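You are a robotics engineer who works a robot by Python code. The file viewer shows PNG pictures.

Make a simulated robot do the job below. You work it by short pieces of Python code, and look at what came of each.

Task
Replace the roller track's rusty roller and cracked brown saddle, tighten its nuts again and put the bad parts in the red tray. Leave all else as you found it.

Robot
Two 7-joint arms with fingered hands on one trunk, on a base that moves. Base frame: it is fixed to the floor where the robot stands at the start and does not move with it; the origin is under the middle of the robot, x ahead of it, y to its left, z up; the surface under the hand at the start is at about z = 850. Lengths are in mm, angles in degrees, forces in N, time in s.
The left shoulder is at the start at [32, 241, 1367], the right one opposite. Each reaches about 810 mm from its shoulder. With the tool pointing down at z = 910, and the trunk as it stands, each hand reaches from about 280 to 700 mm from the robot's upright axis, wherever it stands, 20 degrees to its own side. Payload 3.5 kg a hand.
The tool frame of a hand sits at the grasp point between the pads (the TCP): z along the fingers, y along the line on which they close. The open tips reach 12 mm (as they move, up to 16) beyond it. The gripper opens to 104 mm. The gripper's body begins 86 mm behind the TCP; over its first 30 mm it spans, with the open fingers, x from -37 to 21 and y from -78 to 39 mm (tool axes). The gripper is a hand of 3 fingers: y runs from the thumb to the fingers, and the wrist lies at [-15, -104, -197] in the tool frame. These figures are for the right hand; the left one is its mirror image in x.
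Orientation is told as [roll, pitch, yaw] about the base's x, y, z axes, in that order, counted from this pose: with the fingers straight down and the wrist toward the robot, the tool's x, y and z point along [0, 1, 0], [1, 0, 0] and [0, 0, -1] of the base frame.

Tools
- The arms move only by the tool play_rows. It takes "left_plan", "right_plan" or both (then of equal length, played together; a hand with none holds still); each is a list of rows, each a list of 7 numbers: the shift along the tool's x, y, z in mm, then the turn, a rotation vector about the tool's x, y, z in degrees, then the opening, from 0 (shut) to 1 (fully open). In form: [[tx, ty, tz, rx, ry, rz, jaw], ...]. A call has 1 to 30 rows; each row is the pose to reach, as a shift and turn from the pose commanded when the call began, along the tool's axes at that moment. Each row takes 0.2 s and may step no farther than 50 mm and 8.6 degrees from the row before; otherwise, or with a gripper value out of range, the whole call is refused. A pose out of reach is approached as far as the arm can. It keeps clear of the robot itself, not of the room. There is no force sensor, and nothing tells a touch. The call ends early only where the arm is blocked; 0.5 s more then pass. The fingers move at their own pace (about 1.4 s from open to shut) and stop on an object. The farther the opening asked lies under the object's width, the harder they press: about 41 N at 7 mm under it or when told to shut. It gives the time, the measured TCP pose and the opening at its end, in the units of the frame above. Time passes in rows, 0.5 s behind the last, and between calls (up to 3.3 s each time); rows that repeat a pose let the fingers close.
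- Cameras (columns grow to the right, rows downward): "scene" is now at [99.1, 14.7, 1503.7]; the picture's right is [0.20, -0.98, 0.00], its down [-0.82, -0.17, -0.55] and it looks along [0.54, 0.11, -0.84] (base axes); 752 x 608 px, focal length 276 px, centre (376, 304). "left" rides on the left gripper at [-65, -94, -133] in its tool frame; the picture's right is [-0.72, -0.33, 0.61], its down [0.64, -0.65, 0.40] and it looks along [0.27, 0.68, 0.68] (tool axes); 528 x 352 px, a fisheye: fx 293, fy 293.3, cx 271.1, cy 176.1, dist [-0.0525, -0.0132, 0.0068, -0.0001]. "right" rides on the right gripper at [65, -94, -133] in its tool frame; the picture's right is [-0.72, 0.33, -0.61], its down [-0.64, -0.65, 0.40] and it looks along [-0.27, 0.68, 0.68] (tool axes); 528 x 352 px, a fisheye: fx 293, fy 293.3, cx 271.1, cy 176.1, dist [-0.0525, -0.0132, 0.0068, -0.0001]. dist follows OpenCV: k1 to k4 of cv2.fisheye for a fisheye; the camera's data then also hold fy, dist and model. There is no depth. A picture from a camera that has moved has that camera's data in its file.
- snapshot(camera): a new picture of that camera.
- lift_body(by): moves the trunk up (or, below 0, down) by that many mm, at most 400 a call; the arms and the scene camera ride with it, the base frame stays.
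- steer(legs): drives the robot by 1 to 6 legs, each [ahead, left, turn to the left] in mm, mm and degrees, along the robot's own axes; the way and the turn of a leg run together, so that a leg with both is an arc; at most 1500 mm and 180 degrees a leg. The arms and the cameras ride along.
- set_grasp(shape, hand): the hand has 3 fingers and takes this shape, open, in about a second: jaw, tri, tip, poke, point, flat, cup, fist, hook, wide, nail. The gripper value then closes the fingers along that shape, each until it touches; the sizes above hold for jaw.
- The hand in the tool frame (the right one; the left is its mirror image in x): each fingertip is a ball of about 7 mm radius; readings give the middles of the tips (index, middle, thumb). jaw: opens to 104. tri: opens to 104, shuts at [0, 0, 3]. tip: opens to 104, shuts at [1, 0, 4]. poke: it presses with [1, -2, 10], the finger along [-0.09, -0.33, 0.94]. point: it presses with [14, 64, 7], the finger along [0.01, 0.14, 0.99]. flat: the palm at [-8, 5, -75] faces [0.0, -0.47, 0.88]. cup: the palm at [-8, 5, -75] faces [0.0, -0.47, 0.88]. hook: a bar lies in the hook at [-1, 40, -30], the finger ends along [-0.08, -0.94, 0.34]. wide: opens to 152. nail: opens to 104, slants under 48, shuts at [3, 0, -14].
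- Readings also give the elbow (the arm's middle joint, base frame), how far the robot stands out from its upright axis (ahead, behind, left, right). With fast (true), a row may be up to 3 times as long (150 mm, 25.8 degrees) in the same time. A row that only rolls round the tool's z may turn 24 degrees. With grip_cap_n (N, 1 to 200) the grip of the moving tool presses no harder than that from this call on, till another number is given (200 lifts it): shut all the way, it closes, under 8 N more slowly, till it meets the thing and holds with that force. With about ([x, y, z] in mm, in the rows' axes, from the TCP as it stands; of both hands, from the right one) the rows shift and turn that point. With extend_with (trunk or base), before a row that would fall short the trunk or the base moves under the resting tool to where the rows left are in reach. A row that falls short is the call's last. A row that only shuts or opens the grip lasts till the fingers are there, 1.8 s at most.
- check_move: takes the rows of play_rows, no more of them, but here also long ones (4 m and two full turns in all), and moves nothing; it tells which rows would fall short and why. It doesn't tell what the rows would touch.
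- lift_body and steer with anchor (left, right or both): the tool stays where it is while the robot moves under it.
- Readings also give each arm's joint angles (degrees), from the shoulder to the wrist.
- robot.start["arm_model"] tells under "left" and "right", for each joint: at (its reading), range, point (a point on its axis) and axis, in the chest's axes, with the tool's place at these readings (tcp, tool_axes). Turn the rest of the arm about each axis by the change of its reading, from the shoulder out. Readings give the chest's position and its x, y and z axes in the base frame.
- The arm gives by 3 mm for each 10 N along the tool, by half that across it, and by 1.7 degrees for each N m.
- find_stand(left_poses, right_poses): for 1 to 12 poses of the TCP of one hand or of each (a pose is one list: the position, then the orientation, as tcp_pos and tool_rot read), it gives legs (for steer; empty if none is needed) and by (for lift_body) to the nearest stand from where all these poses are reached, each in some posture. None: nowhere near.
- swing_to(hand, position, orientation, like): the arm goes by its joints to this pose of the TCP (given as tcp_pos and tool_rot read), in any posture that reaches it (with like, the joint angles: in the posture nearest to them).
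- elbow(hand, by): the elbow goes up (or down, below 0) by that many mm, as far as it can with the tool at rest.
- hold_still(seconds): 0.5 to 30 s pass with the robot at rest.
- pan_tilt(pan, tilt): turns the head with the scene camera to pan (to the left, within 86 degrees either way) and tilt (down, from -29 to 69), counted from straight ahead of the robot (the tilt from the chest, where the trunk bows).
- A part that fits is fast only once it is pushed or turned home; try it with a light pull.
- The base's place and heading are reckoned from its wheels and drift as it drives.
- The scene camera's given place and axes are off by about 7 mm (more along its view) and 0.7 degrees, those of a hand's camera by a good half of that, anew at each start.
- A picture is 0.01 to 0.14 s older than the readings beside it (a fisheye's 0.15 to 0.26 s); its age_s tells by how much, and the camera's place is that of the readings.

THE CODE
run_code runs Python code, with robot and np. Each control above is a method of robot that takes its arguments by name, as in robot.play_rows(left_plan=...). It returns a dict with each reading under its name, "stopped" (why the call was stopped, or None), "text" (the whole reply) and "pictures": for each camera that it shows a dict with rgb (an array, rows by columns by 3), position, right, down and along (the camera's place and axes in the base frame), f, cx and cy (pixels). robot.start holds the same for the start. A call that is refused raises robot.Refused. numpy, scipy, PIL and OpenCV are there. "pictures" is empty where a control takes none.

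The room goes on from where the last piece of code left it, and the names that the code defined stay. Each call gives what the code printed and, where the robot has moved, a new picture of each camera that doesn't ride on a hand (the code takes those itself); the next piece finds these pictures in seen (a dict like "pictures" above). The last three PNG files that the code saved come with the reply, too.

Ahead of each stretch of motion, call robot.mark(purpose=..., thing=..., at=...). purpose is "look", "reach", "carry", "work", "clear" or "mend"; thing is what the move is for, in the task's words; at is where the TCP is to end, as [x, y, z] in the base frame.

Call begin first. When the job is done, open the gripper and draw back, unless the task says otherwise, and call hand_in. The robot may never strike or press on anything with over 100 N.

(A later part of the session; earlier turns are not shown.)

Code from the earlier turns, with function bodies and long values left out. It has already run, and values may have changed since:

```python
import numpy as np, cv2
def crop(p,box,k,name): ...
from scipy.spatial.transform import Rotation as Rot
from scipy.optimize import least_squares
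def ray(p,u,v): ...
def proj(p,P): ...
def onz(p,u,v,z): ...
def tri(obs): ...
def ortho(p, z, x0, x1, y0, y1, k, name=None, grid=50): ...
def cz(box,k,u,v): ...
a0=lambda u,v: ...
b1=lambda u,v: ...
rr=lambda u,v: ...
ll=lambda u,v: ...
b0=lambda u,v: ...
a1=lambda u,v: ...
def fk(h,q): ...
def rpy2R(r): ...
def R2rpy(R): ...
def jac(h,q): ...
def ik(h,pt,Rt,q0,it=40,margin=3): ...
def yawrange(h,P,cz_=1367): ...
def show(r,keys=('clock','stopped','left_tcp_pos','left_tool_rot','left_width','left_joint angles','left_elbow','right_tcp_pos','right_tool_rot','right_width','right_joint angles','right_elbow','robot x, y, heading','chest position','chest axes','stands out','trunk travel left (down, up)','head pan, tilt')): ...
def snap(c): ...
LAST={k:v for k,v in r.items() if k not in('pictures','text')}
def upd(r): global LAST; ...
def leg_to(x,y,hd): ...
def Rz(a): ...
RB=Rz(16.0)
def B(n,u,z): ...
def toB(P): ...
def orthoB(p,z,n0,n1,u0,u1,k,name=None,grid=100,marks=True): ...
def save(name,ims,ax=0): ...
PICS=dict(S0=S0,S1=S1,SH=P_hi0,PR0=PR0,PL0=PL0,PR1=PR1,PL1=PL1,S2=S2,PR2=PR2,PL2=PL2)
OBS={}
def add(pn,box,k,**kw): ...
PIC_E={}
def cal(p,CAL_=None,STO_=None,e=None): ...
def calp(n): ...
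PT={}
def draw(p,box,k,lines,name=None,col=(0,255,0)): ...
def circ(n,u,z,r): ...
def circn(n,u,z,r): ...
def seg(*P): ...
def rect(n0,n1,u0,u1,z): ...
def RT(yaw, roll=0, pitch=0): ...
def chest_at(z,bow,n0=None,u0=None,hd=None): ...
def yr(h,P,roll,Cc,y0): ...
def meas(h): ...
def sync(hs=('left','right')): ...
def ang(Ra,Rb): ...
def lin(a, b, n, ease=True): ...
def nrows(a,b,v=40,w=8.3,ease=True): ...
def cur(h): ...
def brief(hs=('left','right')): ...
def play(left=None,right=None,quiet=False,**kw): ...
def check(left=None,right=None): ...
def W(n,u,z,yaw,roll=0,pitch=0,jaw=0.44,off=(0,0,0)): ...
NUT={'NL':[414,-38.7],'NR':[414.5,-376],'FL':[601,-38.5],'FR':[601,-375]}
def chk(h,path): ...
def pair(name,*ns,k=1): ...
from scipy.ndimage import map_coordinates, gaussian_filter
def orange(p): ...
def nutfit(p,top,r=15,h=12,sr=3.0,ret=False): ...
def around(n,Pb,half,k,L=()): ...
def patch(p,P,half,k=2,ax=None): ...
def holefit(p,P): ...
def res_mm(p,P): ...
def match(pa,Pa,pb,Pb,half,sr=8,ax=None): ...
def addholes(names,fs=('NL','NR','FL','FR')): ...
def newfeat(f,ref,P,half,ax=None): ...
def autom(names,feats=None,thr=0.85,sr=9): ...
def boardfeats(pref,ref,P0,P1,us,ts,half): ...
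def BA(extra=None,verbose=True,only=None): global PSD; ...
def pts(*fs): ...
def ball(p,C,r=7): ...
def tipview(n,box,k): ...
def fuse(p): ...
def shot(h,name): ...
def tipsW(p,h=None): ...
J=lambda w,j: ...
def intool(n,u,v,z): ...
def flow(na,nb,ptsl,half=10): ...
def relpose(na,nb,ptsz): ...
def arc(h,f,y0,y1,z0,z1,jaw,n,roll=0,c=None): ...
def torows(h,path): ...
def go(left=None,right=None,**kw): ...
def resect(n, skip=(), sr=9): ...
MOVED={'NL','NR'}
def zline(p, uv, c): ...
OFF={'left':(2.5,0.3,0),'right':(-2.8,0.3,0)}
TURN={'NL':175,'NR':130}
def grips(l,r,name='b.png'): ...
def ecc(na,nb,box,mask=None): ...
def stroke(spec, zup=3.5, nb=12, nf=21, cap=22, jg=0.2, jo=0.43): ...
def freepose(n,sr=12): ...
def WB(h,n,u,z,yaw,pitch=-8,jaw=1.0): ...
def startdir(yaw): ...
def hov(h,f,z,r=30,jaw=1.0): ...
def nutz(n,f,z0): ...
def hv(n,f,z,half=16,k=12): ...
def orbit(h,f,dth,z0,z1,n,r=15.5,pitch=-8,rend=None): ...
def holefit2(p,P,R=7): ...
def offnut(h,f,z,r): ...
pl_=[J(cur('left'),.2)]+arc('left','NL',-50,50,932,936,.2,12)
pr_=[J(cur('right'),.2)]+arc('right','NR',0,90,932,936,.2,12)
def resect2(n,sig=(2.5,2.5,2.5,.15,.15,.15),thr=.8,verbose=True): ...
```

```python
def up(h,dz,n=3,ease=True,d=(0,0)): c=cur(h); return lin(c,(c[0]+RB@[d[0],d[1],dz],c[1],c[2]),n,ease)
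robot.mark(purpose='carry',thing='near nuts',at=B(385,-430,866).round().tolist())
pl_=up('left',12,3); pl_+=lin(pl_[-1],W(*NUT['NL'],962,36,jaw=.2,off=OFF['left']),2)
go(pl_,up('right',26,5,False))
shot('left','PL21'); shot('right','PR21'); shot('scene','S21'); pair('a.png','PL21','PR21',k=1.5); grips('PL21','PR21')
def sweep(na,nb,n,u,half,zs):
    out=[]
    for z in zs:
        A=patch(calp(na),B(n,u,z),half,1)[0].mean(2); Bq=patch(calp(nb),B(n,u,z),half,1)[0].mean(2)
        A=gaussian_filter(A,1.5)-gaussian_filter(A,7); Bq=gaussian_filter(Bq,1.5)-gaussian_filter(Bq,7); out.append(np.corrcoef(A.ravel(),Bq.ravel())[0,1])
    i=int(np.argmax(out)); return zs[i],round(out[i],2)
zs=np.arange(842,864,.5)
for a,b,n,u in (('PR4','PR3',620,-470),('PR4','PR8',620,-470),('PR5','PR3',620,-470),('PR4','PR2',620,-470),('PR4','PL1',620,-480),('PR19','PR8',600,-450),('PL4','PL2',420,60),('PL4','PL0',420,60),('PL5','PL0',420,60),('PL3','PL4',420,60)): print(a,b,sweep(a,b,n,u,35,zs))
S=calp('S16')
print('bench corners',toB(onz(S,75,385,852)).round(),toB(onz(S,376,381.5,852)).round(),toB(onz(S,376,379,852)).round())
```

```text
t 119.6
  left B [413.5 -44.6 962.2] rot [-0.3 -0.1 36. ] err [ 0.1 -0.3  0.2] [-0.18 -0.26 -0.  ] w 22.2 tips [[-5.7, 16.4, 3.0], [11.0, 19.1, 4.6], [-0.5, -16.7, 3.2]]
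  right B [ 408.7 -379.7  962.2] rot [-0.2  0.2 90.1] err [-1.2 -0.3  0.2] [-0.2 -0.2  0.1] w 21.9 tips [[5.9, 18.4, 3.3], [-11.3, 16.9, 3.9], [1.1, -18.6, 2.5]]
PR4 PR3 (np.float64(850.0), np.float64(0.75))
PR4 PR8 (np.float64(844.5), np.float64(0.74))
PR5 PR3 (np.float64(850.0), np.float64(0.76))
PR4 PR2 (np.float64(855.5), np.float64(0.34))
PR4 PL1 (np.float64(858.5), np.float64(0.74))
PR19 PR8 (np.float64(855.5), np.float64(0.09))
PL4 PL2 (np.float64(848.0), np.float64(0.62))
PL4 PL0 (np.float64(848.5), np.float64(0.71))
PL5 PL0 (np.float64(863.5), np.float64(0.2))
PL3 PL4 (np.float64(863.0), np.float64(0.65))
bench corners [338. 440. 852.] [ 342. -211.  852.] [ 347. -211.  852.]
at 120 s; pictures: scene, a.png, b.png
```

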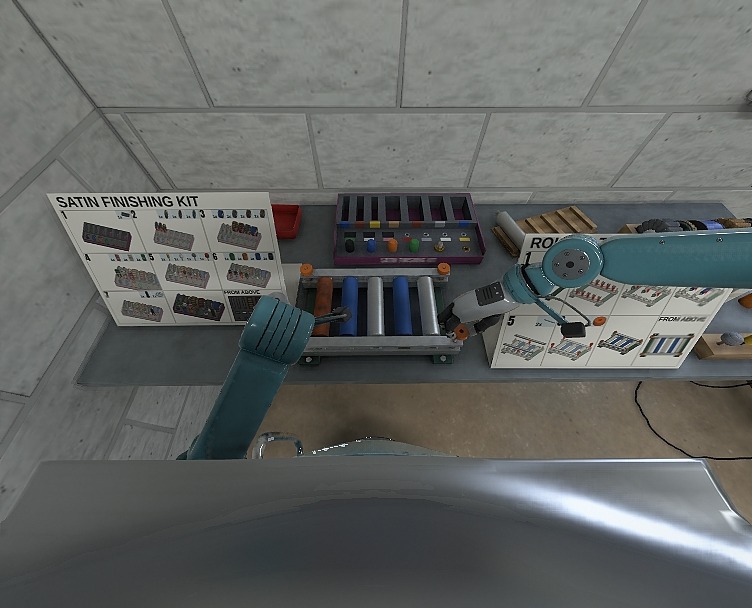

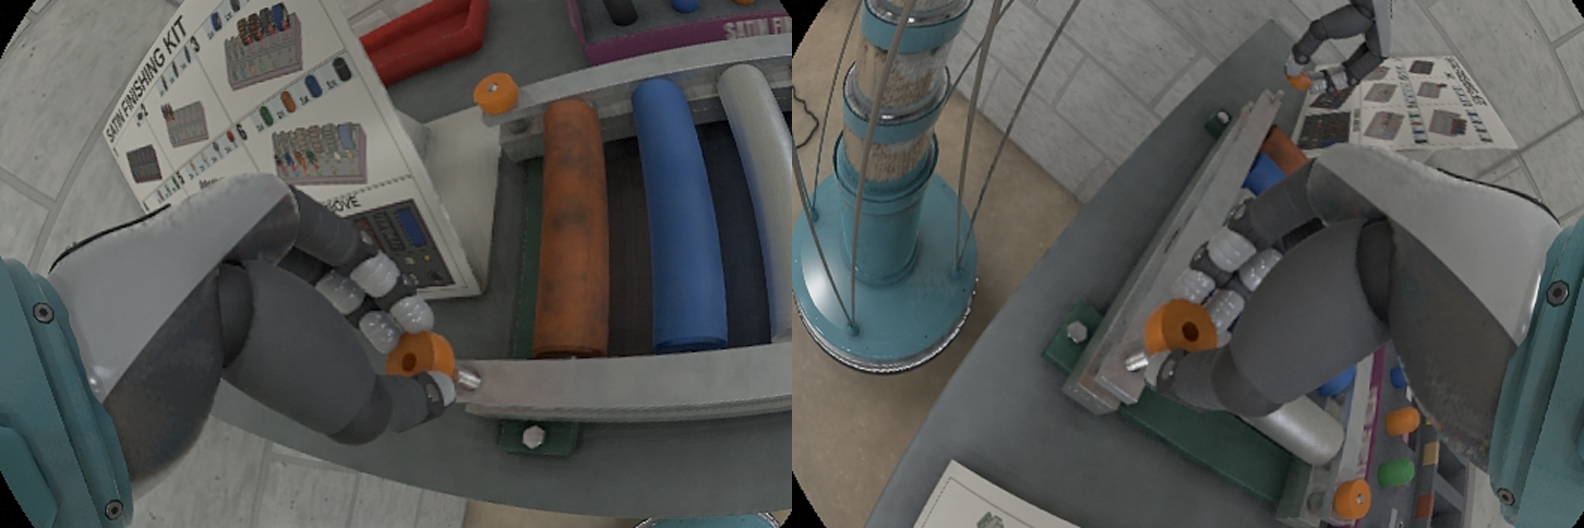

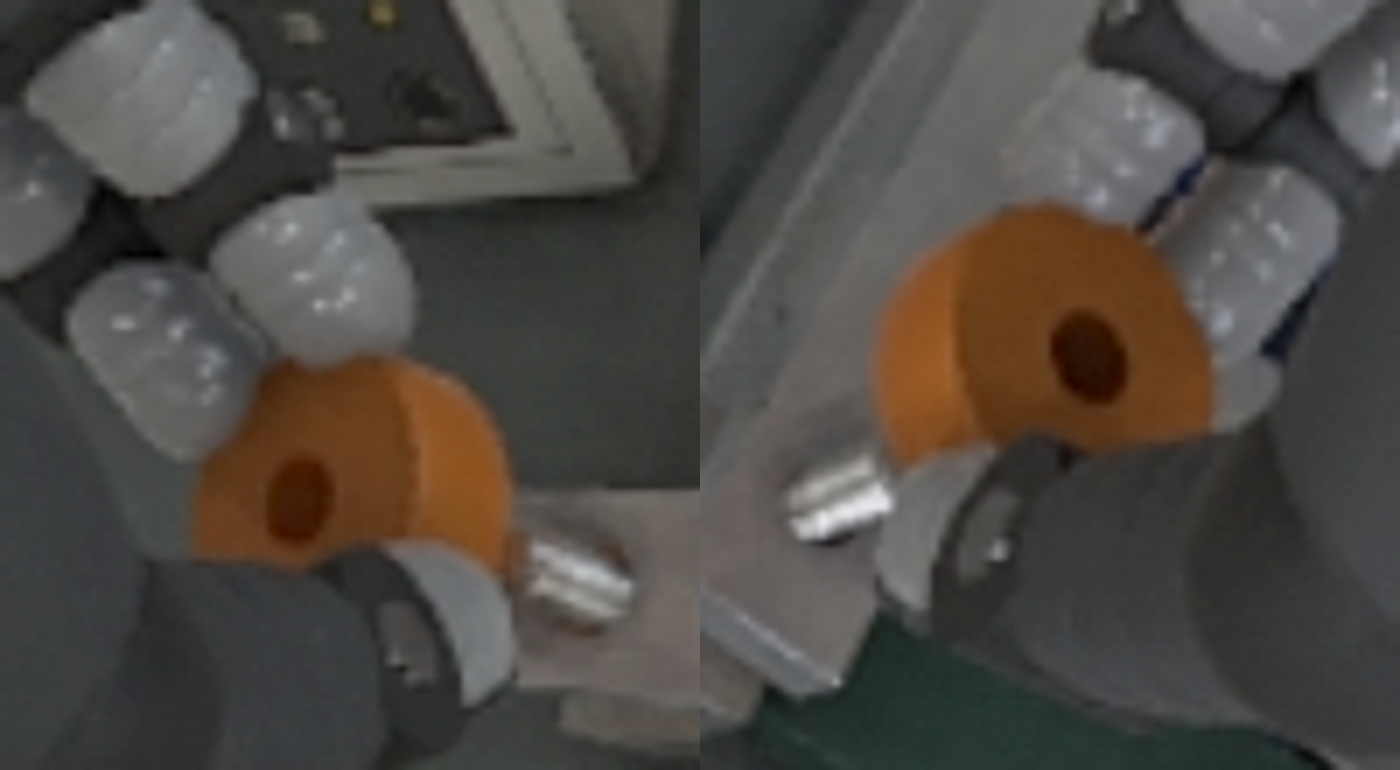

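```python
PARK={'NL':[371,-125],'NR':[371,-295],'FR':[371,-225],'FL':[385,10]}
def poly(pts_,v=40,w=8.3,blend=0.35,nmin=2):
    # smooth timed path through waypoints (p,R,jaw): rounded corners, eased ends
    dense=[]
    for a,b in zip(pts_[:-1],pts_[1:]):
        T=max(np.linalg.norm(a[0]-b[0])/(b[3] if len(b)>3 else v),ang(a[1],b[1])/w,0.3); dense+=lin(a,b,max(2,int(np.ceil(T*10))),ease=False)
    dense=[pts_[0][:3]]*8+dense+[pts_[-1][:3]]*8
    Pp=np.array([d[0] for d in dense]); Jw=np.array([d[2] for d in dense]); Q=Rot.from_matrix(np.array([d[1] for d in dense])).as_quat()
    for i in range(1,len(Q)):
        if Q[i]@Q[i-1]<0: Q[i]*=-1
    from scipy.ndimage import uniform_filter1d as uf
    Pp=uf(Pp,13,axis=0,mode='nearest'); Q=uf(Q,13,axis=0,mode='nearest'); Rs=Rot.from_quat(Q).as_matrix()
    n=max(nmin,int(np.ceil((len(dense)-3)/10))); idx=np.round(np.linspace(1,len(dense)-2,n+1)).astype(int)[1:]
    out=[(Pp[i],Rs[i],float(Jw[i])) for i in idx]; out[-1]=pts_[-1][:3]
    return out
V=lambda w,v:(w[0],w[1],w[2],v)
def same(a,b):
    # stretch the shorter path so both end together
    def rs(p,h,n):
        q=[cur(h)]+p; out=[]
        for t in np.linspace(0,len(p),n+1)[1:]:
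            i=min(int(t),len(p)-1); f=t-i; A,Bq=q[i],q[i+1]
            out.append((A[0]+(Bq[0]-A[0])*f,A[1]@Rot.from_rotvec(Rot.from_matrix(A[1].T@Bq[1]).as_rotvec()*f).as_matrix(),A[2]+(Bq[2]-A[2])*f))
        return out
    n=max(len(a),len(b)); return rs(a,'left',n),rs(b,'right',n)
L_=lambda n,u,z,y,j=.2,roll=0:W(n,u,z,y,roll,jaw=j,off=OFF['left']); R_=lambda n,u,z,y,j=.2,roll=0:W(n,u,z,y,roll,jaw=j,off=OFF['right'])
pl_=poly([cur('left'),L_(368,-125,950,-90),L_(371,-125,885,-90),V(L_(371,-125,865,-90),10)])
pr_=poly([cur('right'),R_(368,-295,950,90),R_(371,-295,885,90),V(R_(371,-295,863.5,90),10)])
pl_,pr_=same(pl_,pr_); print(len(pl_))
go(pl_,pr_)
shot('left','PL22'); shot('right','PR22'); pair('a.png','PL22','PR22',k=1.5); grips('PL22','PR22')
```

```text
21
t 124.3
  left B [ 367.  -125.8  865.9] rot [  0.2  -0.3 -90.3] err [-1.5 -1.1  0.9] [-0.3 -0.2 -0.3] w 21.3 tips [[-6.1, 15.6, 3.1], [11.2, 18.4, 3.5], [-1.3, -17.7, 3.0]]
  right B [ 367.3 -297.   865.3] rot [-0.2  0.1 90.1] err [-0.9 -1.7  1.8] [-0.1 -0.2  0.1] w 22.4 tips [[4.8, 17.8, 4.5], [-9.6, 18.7, 3.1], [0.4, -19.9, 3.3]]
at 124 s; pictures: scene, a.png, b.png
```

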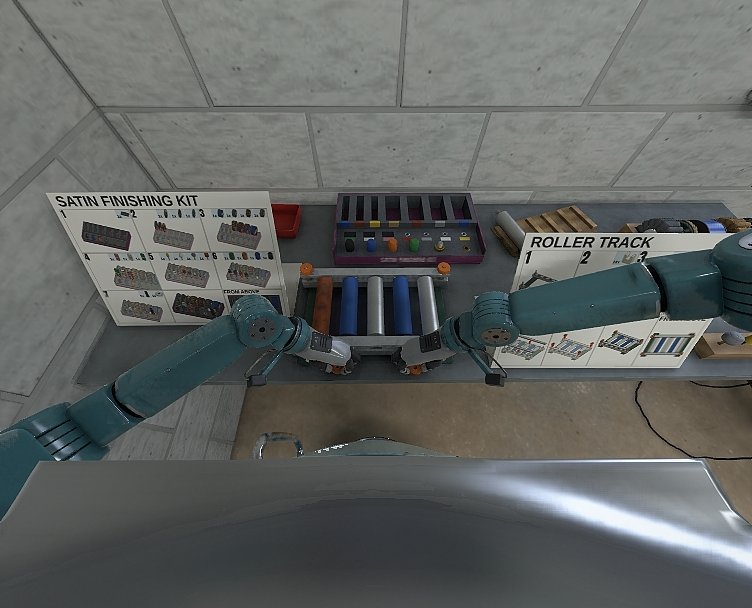

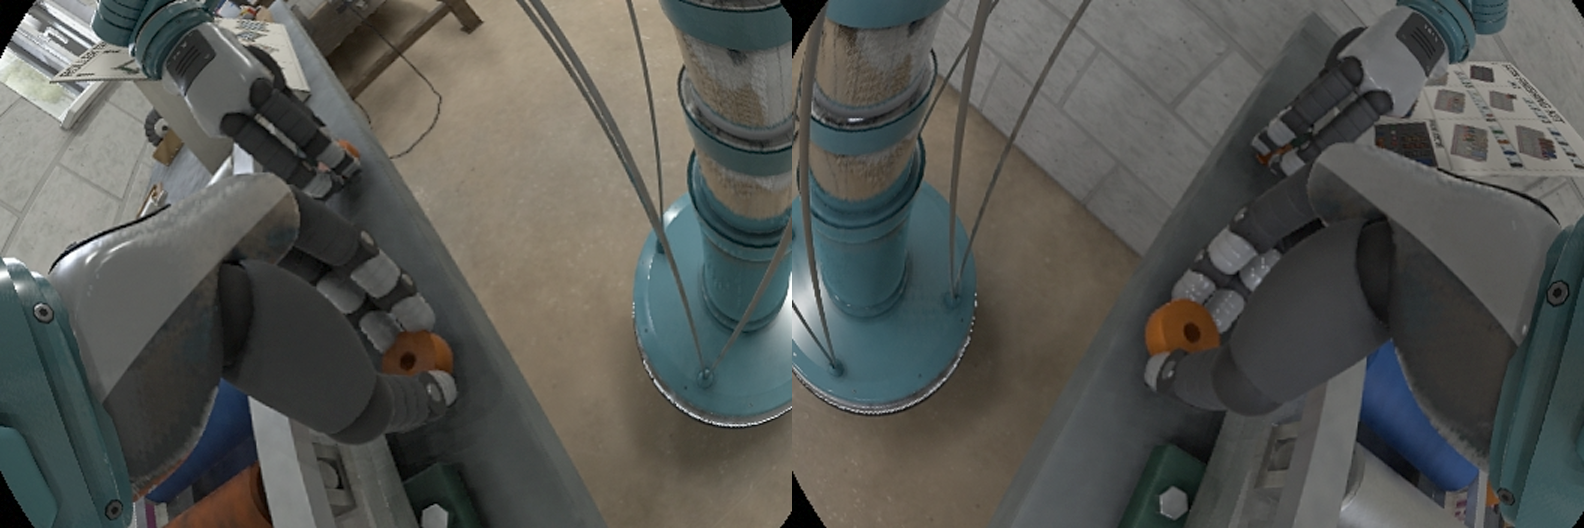

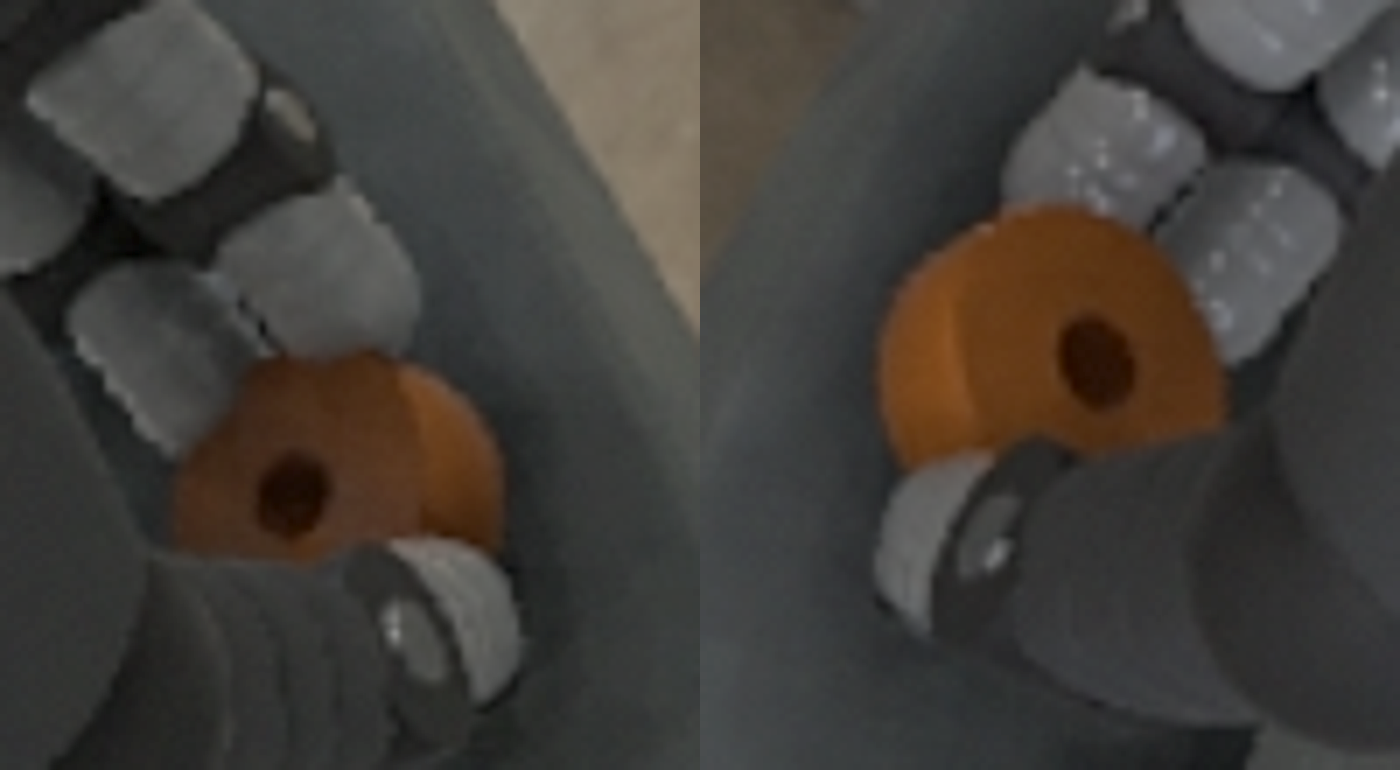

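```python
def hand_model(h,opening=44):
    s=1 if h=='right' else -1; o=opening/2+7.5; k=(opening-44)*0.3
    caps=[((10,28,-84),(8,46+k,-42),11),((8,46+k,-42),(7,o+12,-18),9.5),((7,o+12,-18),(6,o,4),8),
          ((-15,28,-84),(-13,46+k,-42),11),((-13,46+k,-42),(-12,o+12,-18),9.5),((-12,o+12,-18),(-11,o,4),8),
          ((4,-45,-105),(4,-52-k,-60),17),((4,-52-k,-60),(2,-o-15,-22),12),((2,-o-15,-22),(0,-o,3),9),
          ((-21,18,-98),(-21,-45,-135),16),((5,18,-98),(5,-45,-135),16),
          ((-15,-62,-145),(-15,-80,-167),42),((65,-97,-137),(65,-97,-137),22),((60,-100,-145),(20,-85,-170),9)]
    P=[];R=[]
    for a,b,r in caps:
        for t in np.linspace(0,1,6): P.append((np.array(a)*(1-t)+np.array(b)*t)*[s,1,1]); R.append(r)
    P.append(np.array([-15*s,-104,-197])); R.append(62)
    return np.array(P,float),np.array(R,float)
BOARD={'L':(np.array([484.,852]),np.array([634.4,1115]),-6,430),'R':(np.array([364.,855]),np.array([522.,1114]),-900,-467)}
def dboard(Pb,k):
    a,b,u0,u1=BOARD[k]; q=Pb[:,[0,2]]; t=np.clip((q-a)@(b-a)/((b-a)@(b-a)),0,1); d=np.linalg.norm(q-(a+t[:,None]*(b-a)),axis=1)
    du=np.maximum(0,np.maximum(u0-Pb[:,1],Pb[:,1]-u1)); return np.hypot(np.maximum(d-3,0),du)
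def clear(h,w,opening=44,box=False):
    P,R=hand_model(h,opening)
    if box:
        s=1 if h=='right' else -1; g=np.array([[x*s,y,z] for x in np.linspace(-37,21,7) for y in np.linspace(-78,39,13) for z in (-86,-101,-116) if not (y+78>117-(-86-z)*0.9)]); P=g; R=np.zeros(len(g))
    Pb=(w[0]+P@w[1].T)@RB; d=np.minimum(dboard(Pb,'L'),dboard(Pb,'R'))-R; i=d.argmin(); return round(float(d[i]),1),P[i].round().tolist()
for roll in (10,14):
    print('roll',roll)
    for y in (-45,-35,-25,-10,10,30,50,70,85):
        print(y,clear('left',L_(*NUT['FL'],927,y,roll=roll)),clear('left',L_(*NUT['FL'],927,y,roll=roll),box=True)[0],'| R',-y,clear('right',R_(*NUT['FR'],927,-y,roll=-roll)))
# check the model against a scene picture
def handlines(p,h,st_,opening):
    P,R=hand_model(h,opening); t=np.array(st_[h+'_tcp_pos']); Rm=rpy2R(st_[h+'_tool_rot']); return [ball(p,t+Rm@a,r) for a,r in zip(P[::2],R[::2])]+[ball(p,t+Rm@P[-1],R[-1])]
S=calp('S21'); draw(S,(420,220,630,360),5,handlines(S,'right',S['state'],24),'a.png')
S=calp('S8'); draw(S,(190,200,340,370),5,handlines(S,'left',S['state'],44),'b.png')
```

```text
roll 10
-45 (-5.0, [-4.0, -52.0, -60.0]) 0.0 | R 45 (-29.0, [-15.0, -104.0, -197.0])
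-35 (4.3, [-4.0, -52.0, -60.0]) 0.0 | R 35 (-11.0, [-15.0, -104.0, -197.0])
-25 (13.7, [-4.0, -52.0, -60.0]) 3.8 | R 25 (7.2, [-15.0, -104.0, -197.0])
-10 (19.7, [21.0, -7.0, -113.0]) 11.9 | R 10 (34.3, [-15.0, -104.0, -197.0])
10 (20.5, [21.0, 5.0, -105.0]) 18.9 | R -10 (68.3, [-15.0, -104.0, -197.0])
30 (18.4, [21.0, 18.0, -98.0]) 18.2 | R -30 (96.7, [-15.0, -62.0, -145.0])
50 (12.7, [21.0, 18.0, -98.0]) 12.5 | R -50 (114.7, [-15.0, -62.0, -145.0])
70 (7.5, [21.0, 18.0, -98.0]) 7.9 | R -70 (118.0, [-21.0, 18.0, -98.0])
85 (4.7, [21.0, 18.0, -98.0]) 1.0 | R -85 (114.3, [-21.0, 18.0, -98.0])
roll 14
-45 (-1.7, [-4.0, -52.0, -60.0]) 0.0 | R 45 (-17.3, [-15.0, -104.0, -197.0])
-35 (7.9, [-4.0, -52.0, -60.0]) 3.2 | R 35 (1.5, [-15.0, -104.0, -197.0])
-25 (15.4, [-2.0, -46.0, -30.0]) 9.8 | R 25 (20.2, [-15.0, -104.0, -197.0])
-10 (26.7, [-2.0, -44.0, -22.0]) 18.4 | R 10 (47.5, [-15.0, -104.0, -197.0])
10 (27.9, [21.0, 5.0, -105.0]) 25.2 | R -10 (81.2, [-15.0, -104.0, -197.0])
30 (25.0, [21.0, 18.0, -98.0]) 25.1 | R -30 (106.6, [-15.0, -62.0, -145.0])
50 (19.1, [21.0, 18.0, -98.0]) 19.0 | R -50 (123.5, [-15.0, -62.0, -145.0])
70 (13.1, [21.0, 18.0, -98.0]) 12.9 | R -70 (124.0, [-21.0, 18.0, -98.0])
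85 (8.8, [21.0, 18.0, -98.0]) 6.0 | R -85 (119.7, [-21.0, 18.0, -98.0])
at 124 s; pictures: a.png, b.png
```

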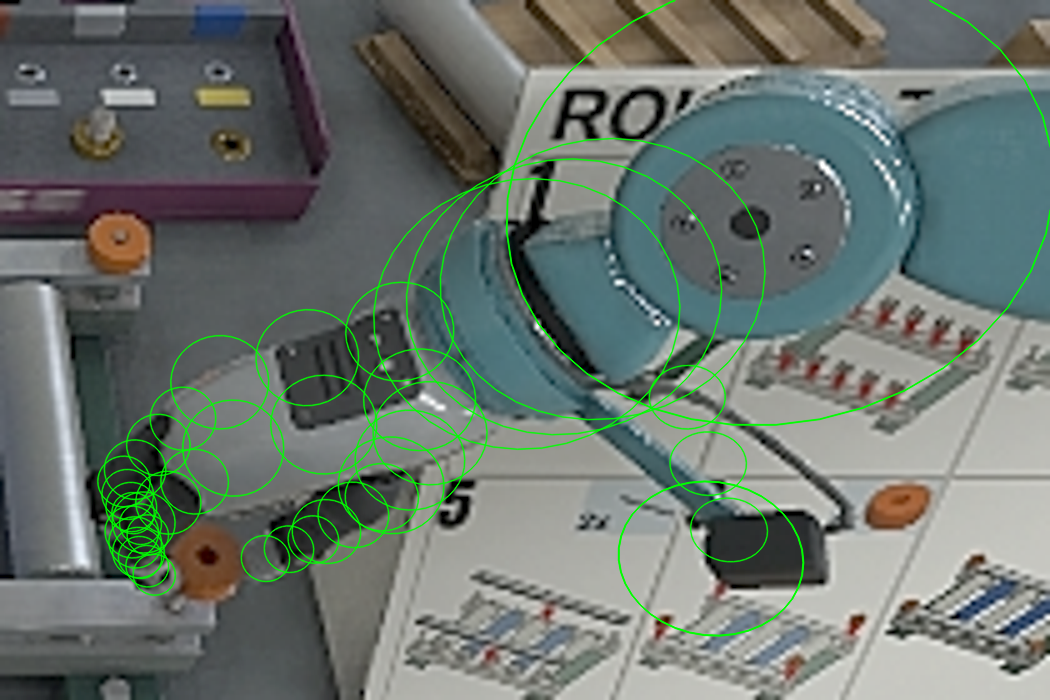

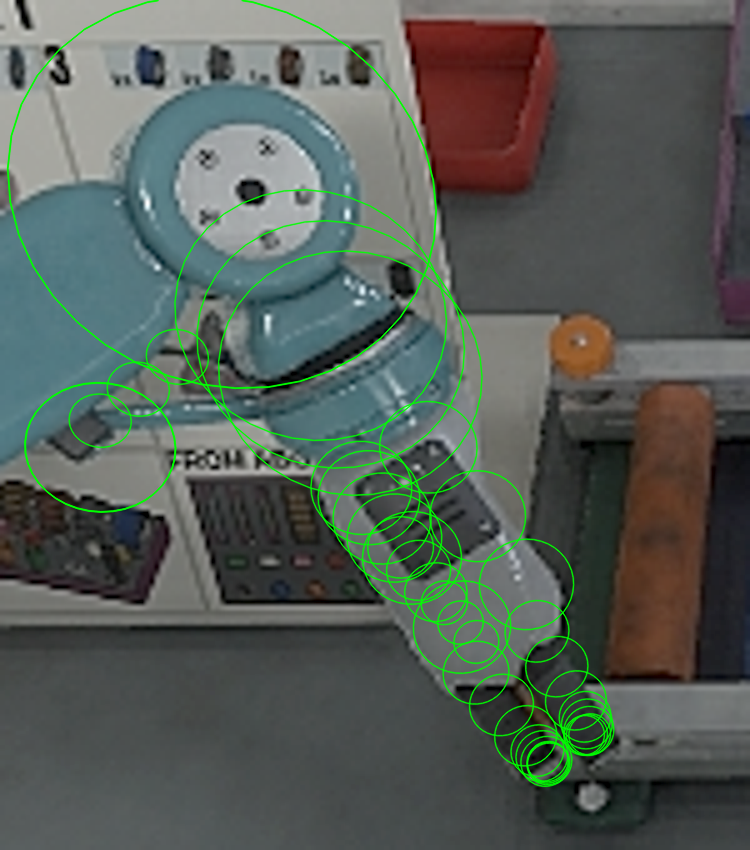

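```python
def hand_model(h,opening=44,_hm=hand_model):
    P,R=_hm(h,opening); R=R.copy(); R[R==62]=53; R[R==42]=38; R[R==22]=19; return P,R
OFFB={'left':(2.5,0.3,3.6),'right':(-2.8,0.3,3.6)}
ROLL={'left':13,'right':-13}
def FW(h,c,zb,yaw,j=.43,roll=None): return W(c[0],c[1],zb,yaw,ROLL[h] if roll is None else roll,jaw=j,off=OFFB[h])
def minclear(h,path,opening=44):
    c=[clear(h,w,opening) for w in path]; i=int(np.argmin([x[0] for x in c])); return i,c[i]
robot.mark(purpose='clear',thing='near nuts',at=B(371,-295,950).round().tolist())
go([J(cur('left'),.41)],[J(cur('right'),.41)],quiet=True)
pl_=poly([cur('left'),L_(368,-125,960,-90,.43),FW('left',[520,-110],975,-35),FW('left',[595,-58],965,-20),FW('left',NUT['FL'],950,-20)])
pr_=poly([cur('right'),R_(368,-295,960,90,.43),FW('right',[470,-300],975,10,roll=-8),FW('right',NUT['FR'],975,-70),FW('right',NUT['FR'],950,-76)])
pl_,pr_=same(pl_,pr_); print(len(pl_),minclear('left',pl_),minclear('right',pr_))
def handdist(pl,pr):
    A,Ra=hand_model('left'); Bq,Rb=hand_model('right'); out=[]
    for a,b in zip(pl,pr):
        X=a[0]+A@a[1].T; Y=b[0]+Bq@b[1].T; out.append((np.linalg.norm(X[:,None]-Y[None],axis=2)-Ra[:,None]-Rb[None]).min())
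    return np.round(out)
print(handdist(pl_,pr_))
```

```text
24 (23, (17.9, [-2.0, -44.0, -22.0])) (0, (64.9, [-15.0, -104.0, -197.0]))
[ 57.  62.  65.  63.  57.  59.  63.  68.  74.  79.  85.  90.  96.  82.  67.  55.  47.  51.  62.  81. 105. 133. 146. 148.]
at 126 s; pictures: scene
```

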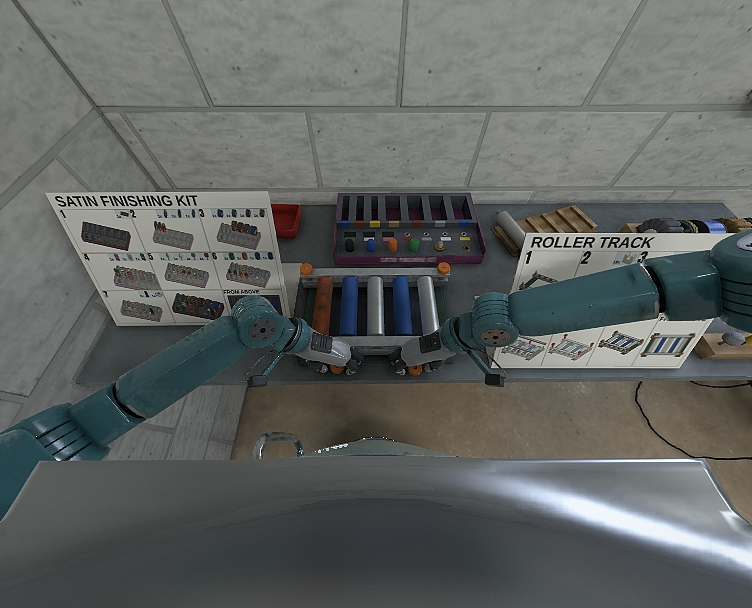

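```python
robot.mark(purpose='reach',thing='far nuts',at=FW('right',NUT['FR'],923,-76)[0].round().tolist())
go(pl_,pr_)
shot('left','PL23'); shot('right','PR23'); shot('scene','S23'); pair('a.png','PL23','PR23',k=1.5)
print(LAST['left_joint angles'],LAST['right_joint angles'],toB(LAST['left_elbow']),toB(LAST['right_elbow']))
```

```text
t 130.9
  left B [596.9 -44.9 952.7] rot [ 12.8  -0.2 -20.3] err [-0.7 -0.2 -0.2] [-0.26 -0.12 -0.3 ] w 44.5 tips [[-6.5, 29.0, 3.3], [11.4, 28.9, 4.0], [-0.1, -29.4, 3.3]]
  right B [ 603.2 -377.9  953.4] rot [-12.9  -0.1 -75.8] err [ 0.3 -0.8  0.5] [-0.07 -0.12  0.2 ] w 43.3 tips [[5.6, 28.9, 4.0], [-11.4, 29.6, 4.3], [0.3, -29.7, 2.7]]
[32.7, 20.0, -36.2, 95.8, 12.5, -75.2, 13.1] [68.0, -0.1, -73.7, 40.3, 32.0, -106.7, 108.2] [ 266.7989368  118.86487   1085.2      ] [ 376.90075124 -421.2046815  1205.3       ]
at 131 s; pictures: scene, a.png
```

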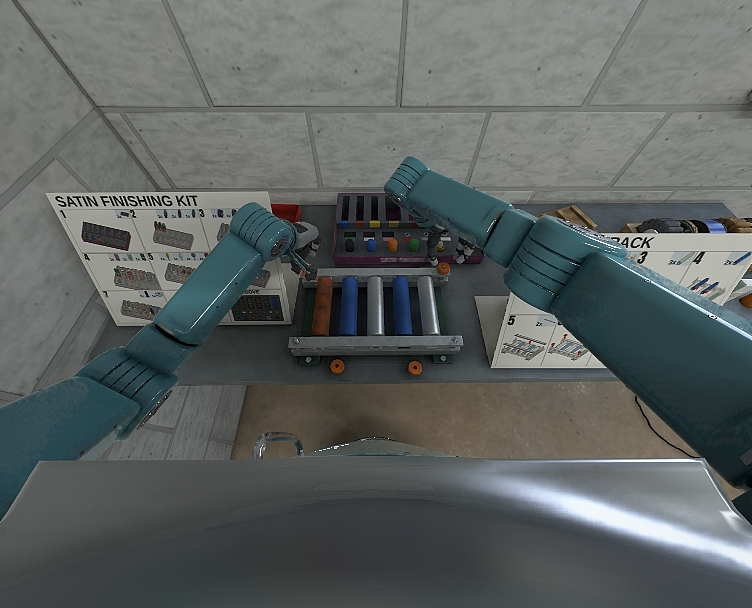

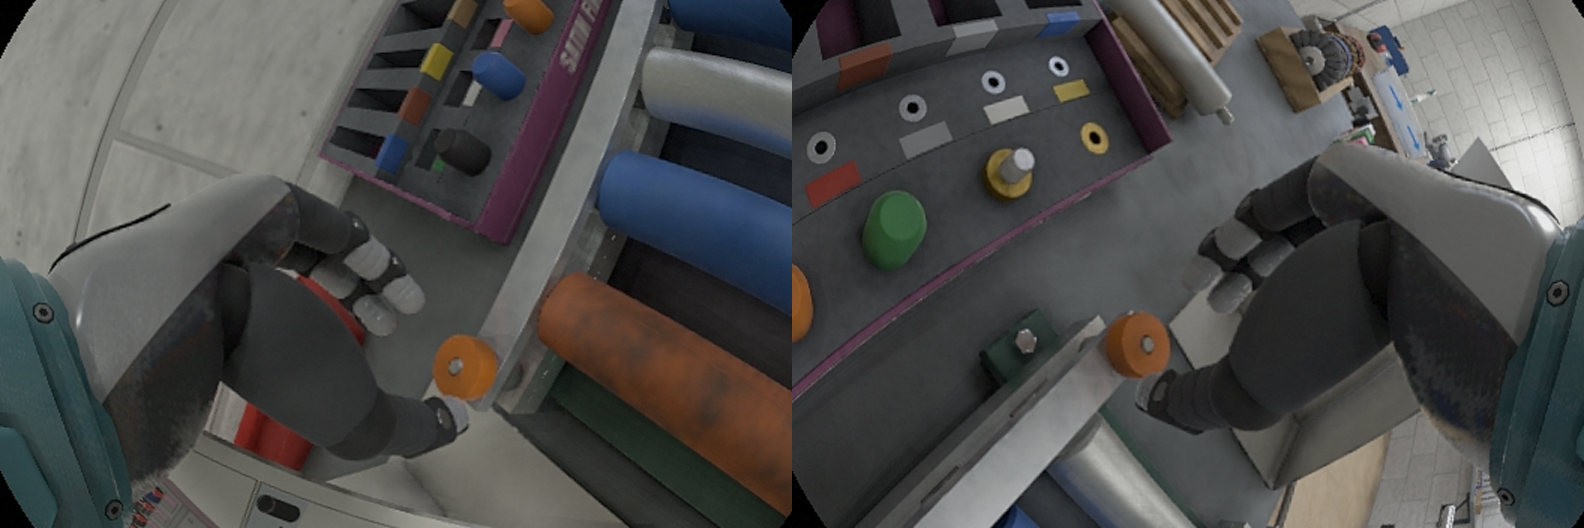

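```python
new=['PL23','PR23','S23']; addholes(new,('FL','FR')); autom(new)
for k in [k for k in OBS if k[0] in ('PL7','PL9','PL13','PL20','PR7','PR13','PR20','PL16','PL17','PR16','PR17','PL18','PR18')]: del OBS[k]
BA(only=new); pts('NL','NR','FL','FR')
draw(PICS['PR23'],(290,0,430,130),8,[],'a.png')
orthoB(calp('PR23'),851,450,900,-1300,-400,1.2,'b.png')
```

```text
scene [ 2.02 -0.9   7.66 -0.85  0.23  0.12] [0.71 1.01 1.24 0.05 0.06 0.06]
left [ 0.72 -3.5  -2.25 -0.2  -0.1  -0.24] [1.08 0.74 1.05 0.08 0.07 0.07]
right [ 0.33  6.23 -1.63 -0.39  0.05 -0.16] [0.96 0.76 1.07 0.08 0.07 0.07]
{0: array([ 3.62, -5.64, -0.5 ]), 1: array([0., 0., 0.])}
PL23 2 med 0.11 E [ 0.12 -0.65 -0.05  0.07  0.02  0.  ] []
PR23 1 med 0.08 E [ 0.16  0.34 -0.05 -0.02  0.01 -0.  ] []
S23 7 med 0.08 E [-0.02  0.04  0.02 -0.01 -0.   -0.01] []
NL [412.1 -42.2 926.2] [0.3 0.3 1.6]
NR [ 412.7 -379.2  926.4] [0.5 0.6 1.7]
FL [598.6 -41.7 926.7] [0.6 0.5 1.6]
FR [ 599.8 -378.3  926.5] [0.5 0.4 1.4]
at 131 s; pictures: a.png, b.png
```

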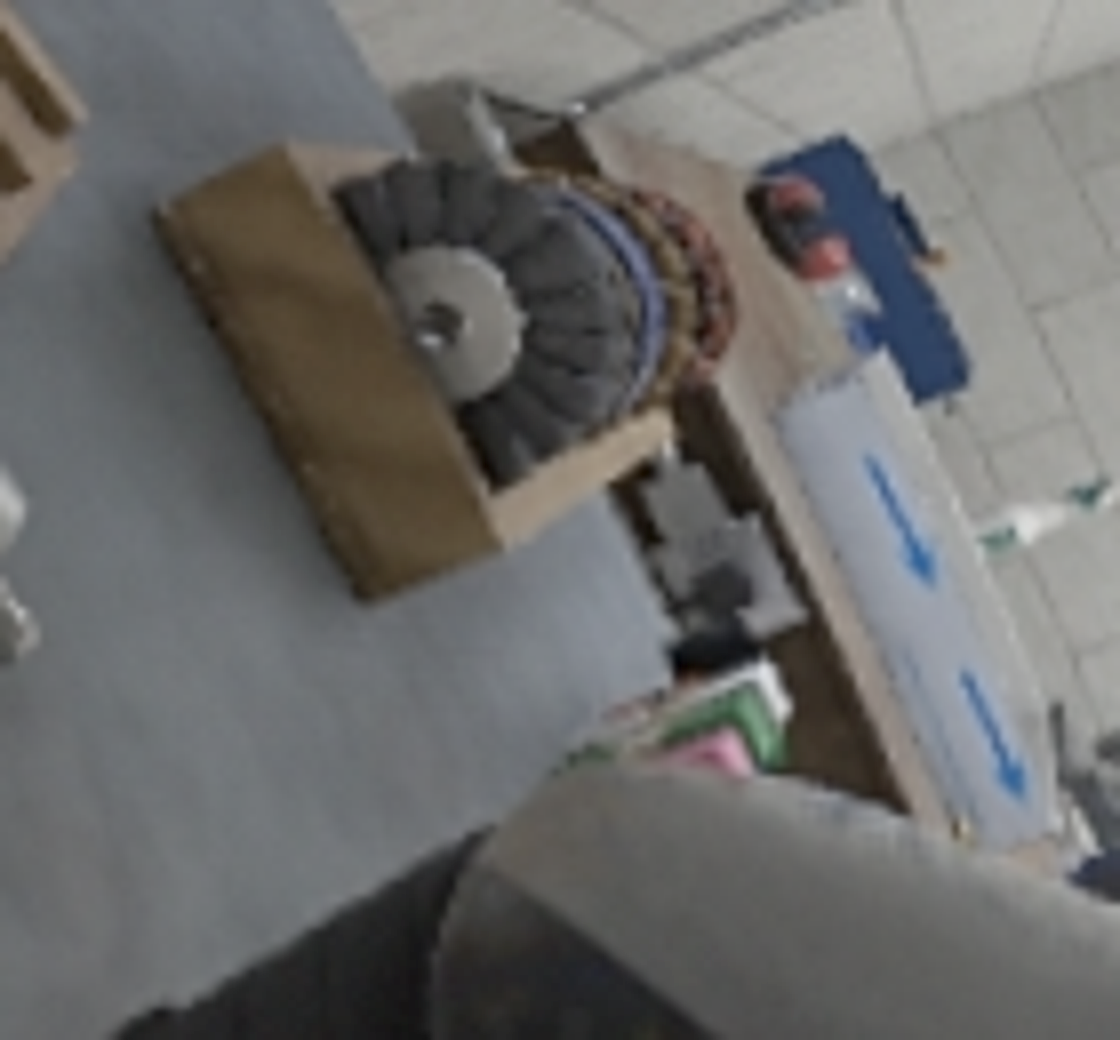

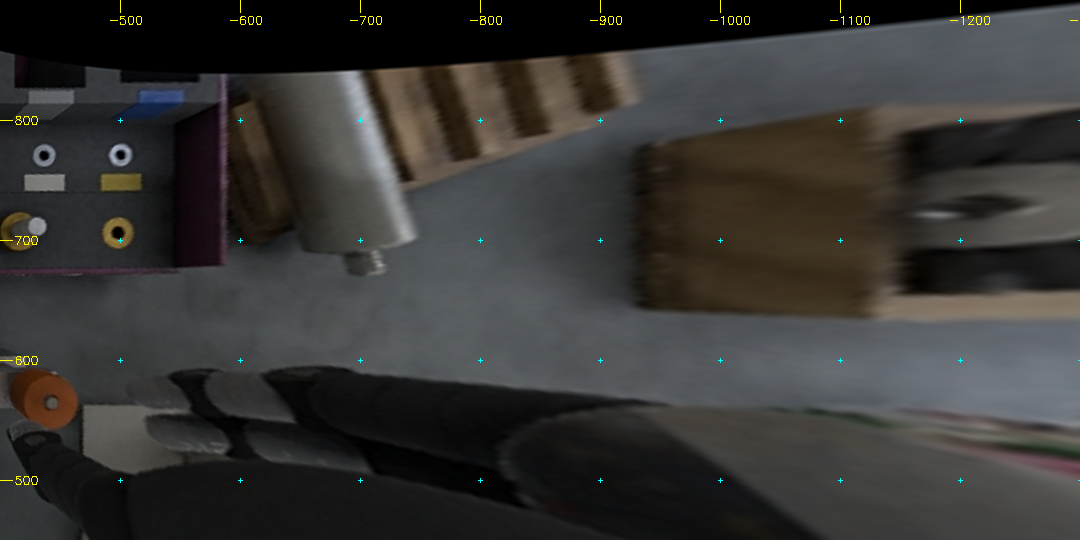

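```python
for f in NUT: NUT[f]=toB(PT[f])[:2].tolist()
def farc(h,f,y0,y1,z0,z1,j,n,a=1.5):
    out=[]
    for i in range(1,n+1):
        t=i/n; aa=a/n; s=(t*t/(2*aa) if t<aa else (t-aa/2 if t<1-aa else 1-aa-(1-t)**2/(2*aa)))/(1-aa)
        out.append(FW(h,NUT[f],z0+(z1-z0)*s,y0+(y1-y0)*s,j))
    return out
a=FW('left',NUT['FL'],923,-27); b=FW('right',NUT['FR'],923,-76)
go(lin(cur('left'),a,4),lin(cur('right'),b,4))
shot('left','PL24'); shot('right','PR24'); new=['PL24','PR24']; addholes(new,('FL','FR')); autom(new); BA(verbose=False); pts('FL','FR')
for f in NUT: NUT[f]=toB(PT[f])[:2].tolist()
MOVED|={'FL','FR'}
pl_=[J(cur('left'),.2)]+farc('left','FL',-27,76,923,923.4,.2,14); pr_=[J(cur('right'),.2)]+farc('right','FR',-76,27,923,923.4,.2,14)
print(minclear('left',pl_,24),minclear('right',pr_,24),handdist(pl_,pr_).min())
robot.mark(purpose='work',thing='far nuts: unscrew',at=pr_[-1][0].round().tolist())
go(pl_,pr_,grip_cap_n=200); TURN.update(FL=103,FR=103)
shot('left','PL25'); shot('right','PR25'); pair('a.png','PL25','PR25',k=1.5); grips('PL25','PR25')
print(LAST['left_joint angles'],LAST['right_joint angles'],toB(LAST['left_elbow']),toB(LAST['right_elbow']))
```

```text
t 132.1
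  left B [597.9 -44.9 925. ] rot [ 12.8   0.  -27.1] err [ 1.1 -0.4 -0.9] [-0.18  0.09 -0.1 ] w 44.5 tips [[-6.5, 29.0, 3.3], [11.4, 28.9, 4.0], [-0.1, -29.4, 3.3]]
  right B [ 604.  -378.3  927.1] rot [-12.9  -0.3 -75.7] err [ 0.9 -1.2  1.2] [-0.27 -0.17  0.3 ] w 43.3 tips [[5.6, 28.9, 4.0], [-11.4, 29.6, 4.3], [0.3, -29.7, 2.7]]
FL [598.8 -42.1 926.4] [0.6 0.5 1.5]
FR [ 599.2 -378.5  926.8] [0.4 0.4 1.3]
(14, (10.8, [21.0, 18.0, -98.0])) (14, (22.9, [-15.0, -104.0, -197.0])) 40.0
t 136.6
  left B [601.4 -42.8 926.8] rot [12.7 -0.1 76.1] err [-0.5  0.4  0.5] [ 0.02 -0.32  0.1 ] w 20.7 tips [[-6.5, 17.3, 4.1], [11.3, 17.6, 4.3], [-0.6, -19.8, 1.8]]
  right B [ 594.8 -370.3  927.7] rot [-13.1  -0.1  27.4] err [-2.6  5.2  1.4] [-0.04 -0.13  0.4 ] w 22.4 tips [[6.0, 12.7, 3.0], [-10.9, 18.7, 3.5], [-0.3, -17.7, 2.4]]
[59.5, -8.9, -42.6, 30.9, -3.1, -103.3, 98.8] [71.7, 36.5, -99.1, 92.6, 31.6, -49.5, 49.8] [ 359.01446417  -34.07791837 1178.9       ] [ 337.64519901 -606.35686653 1228.5       ]
at 137 s; pictures: scene, a.png, b.png
```

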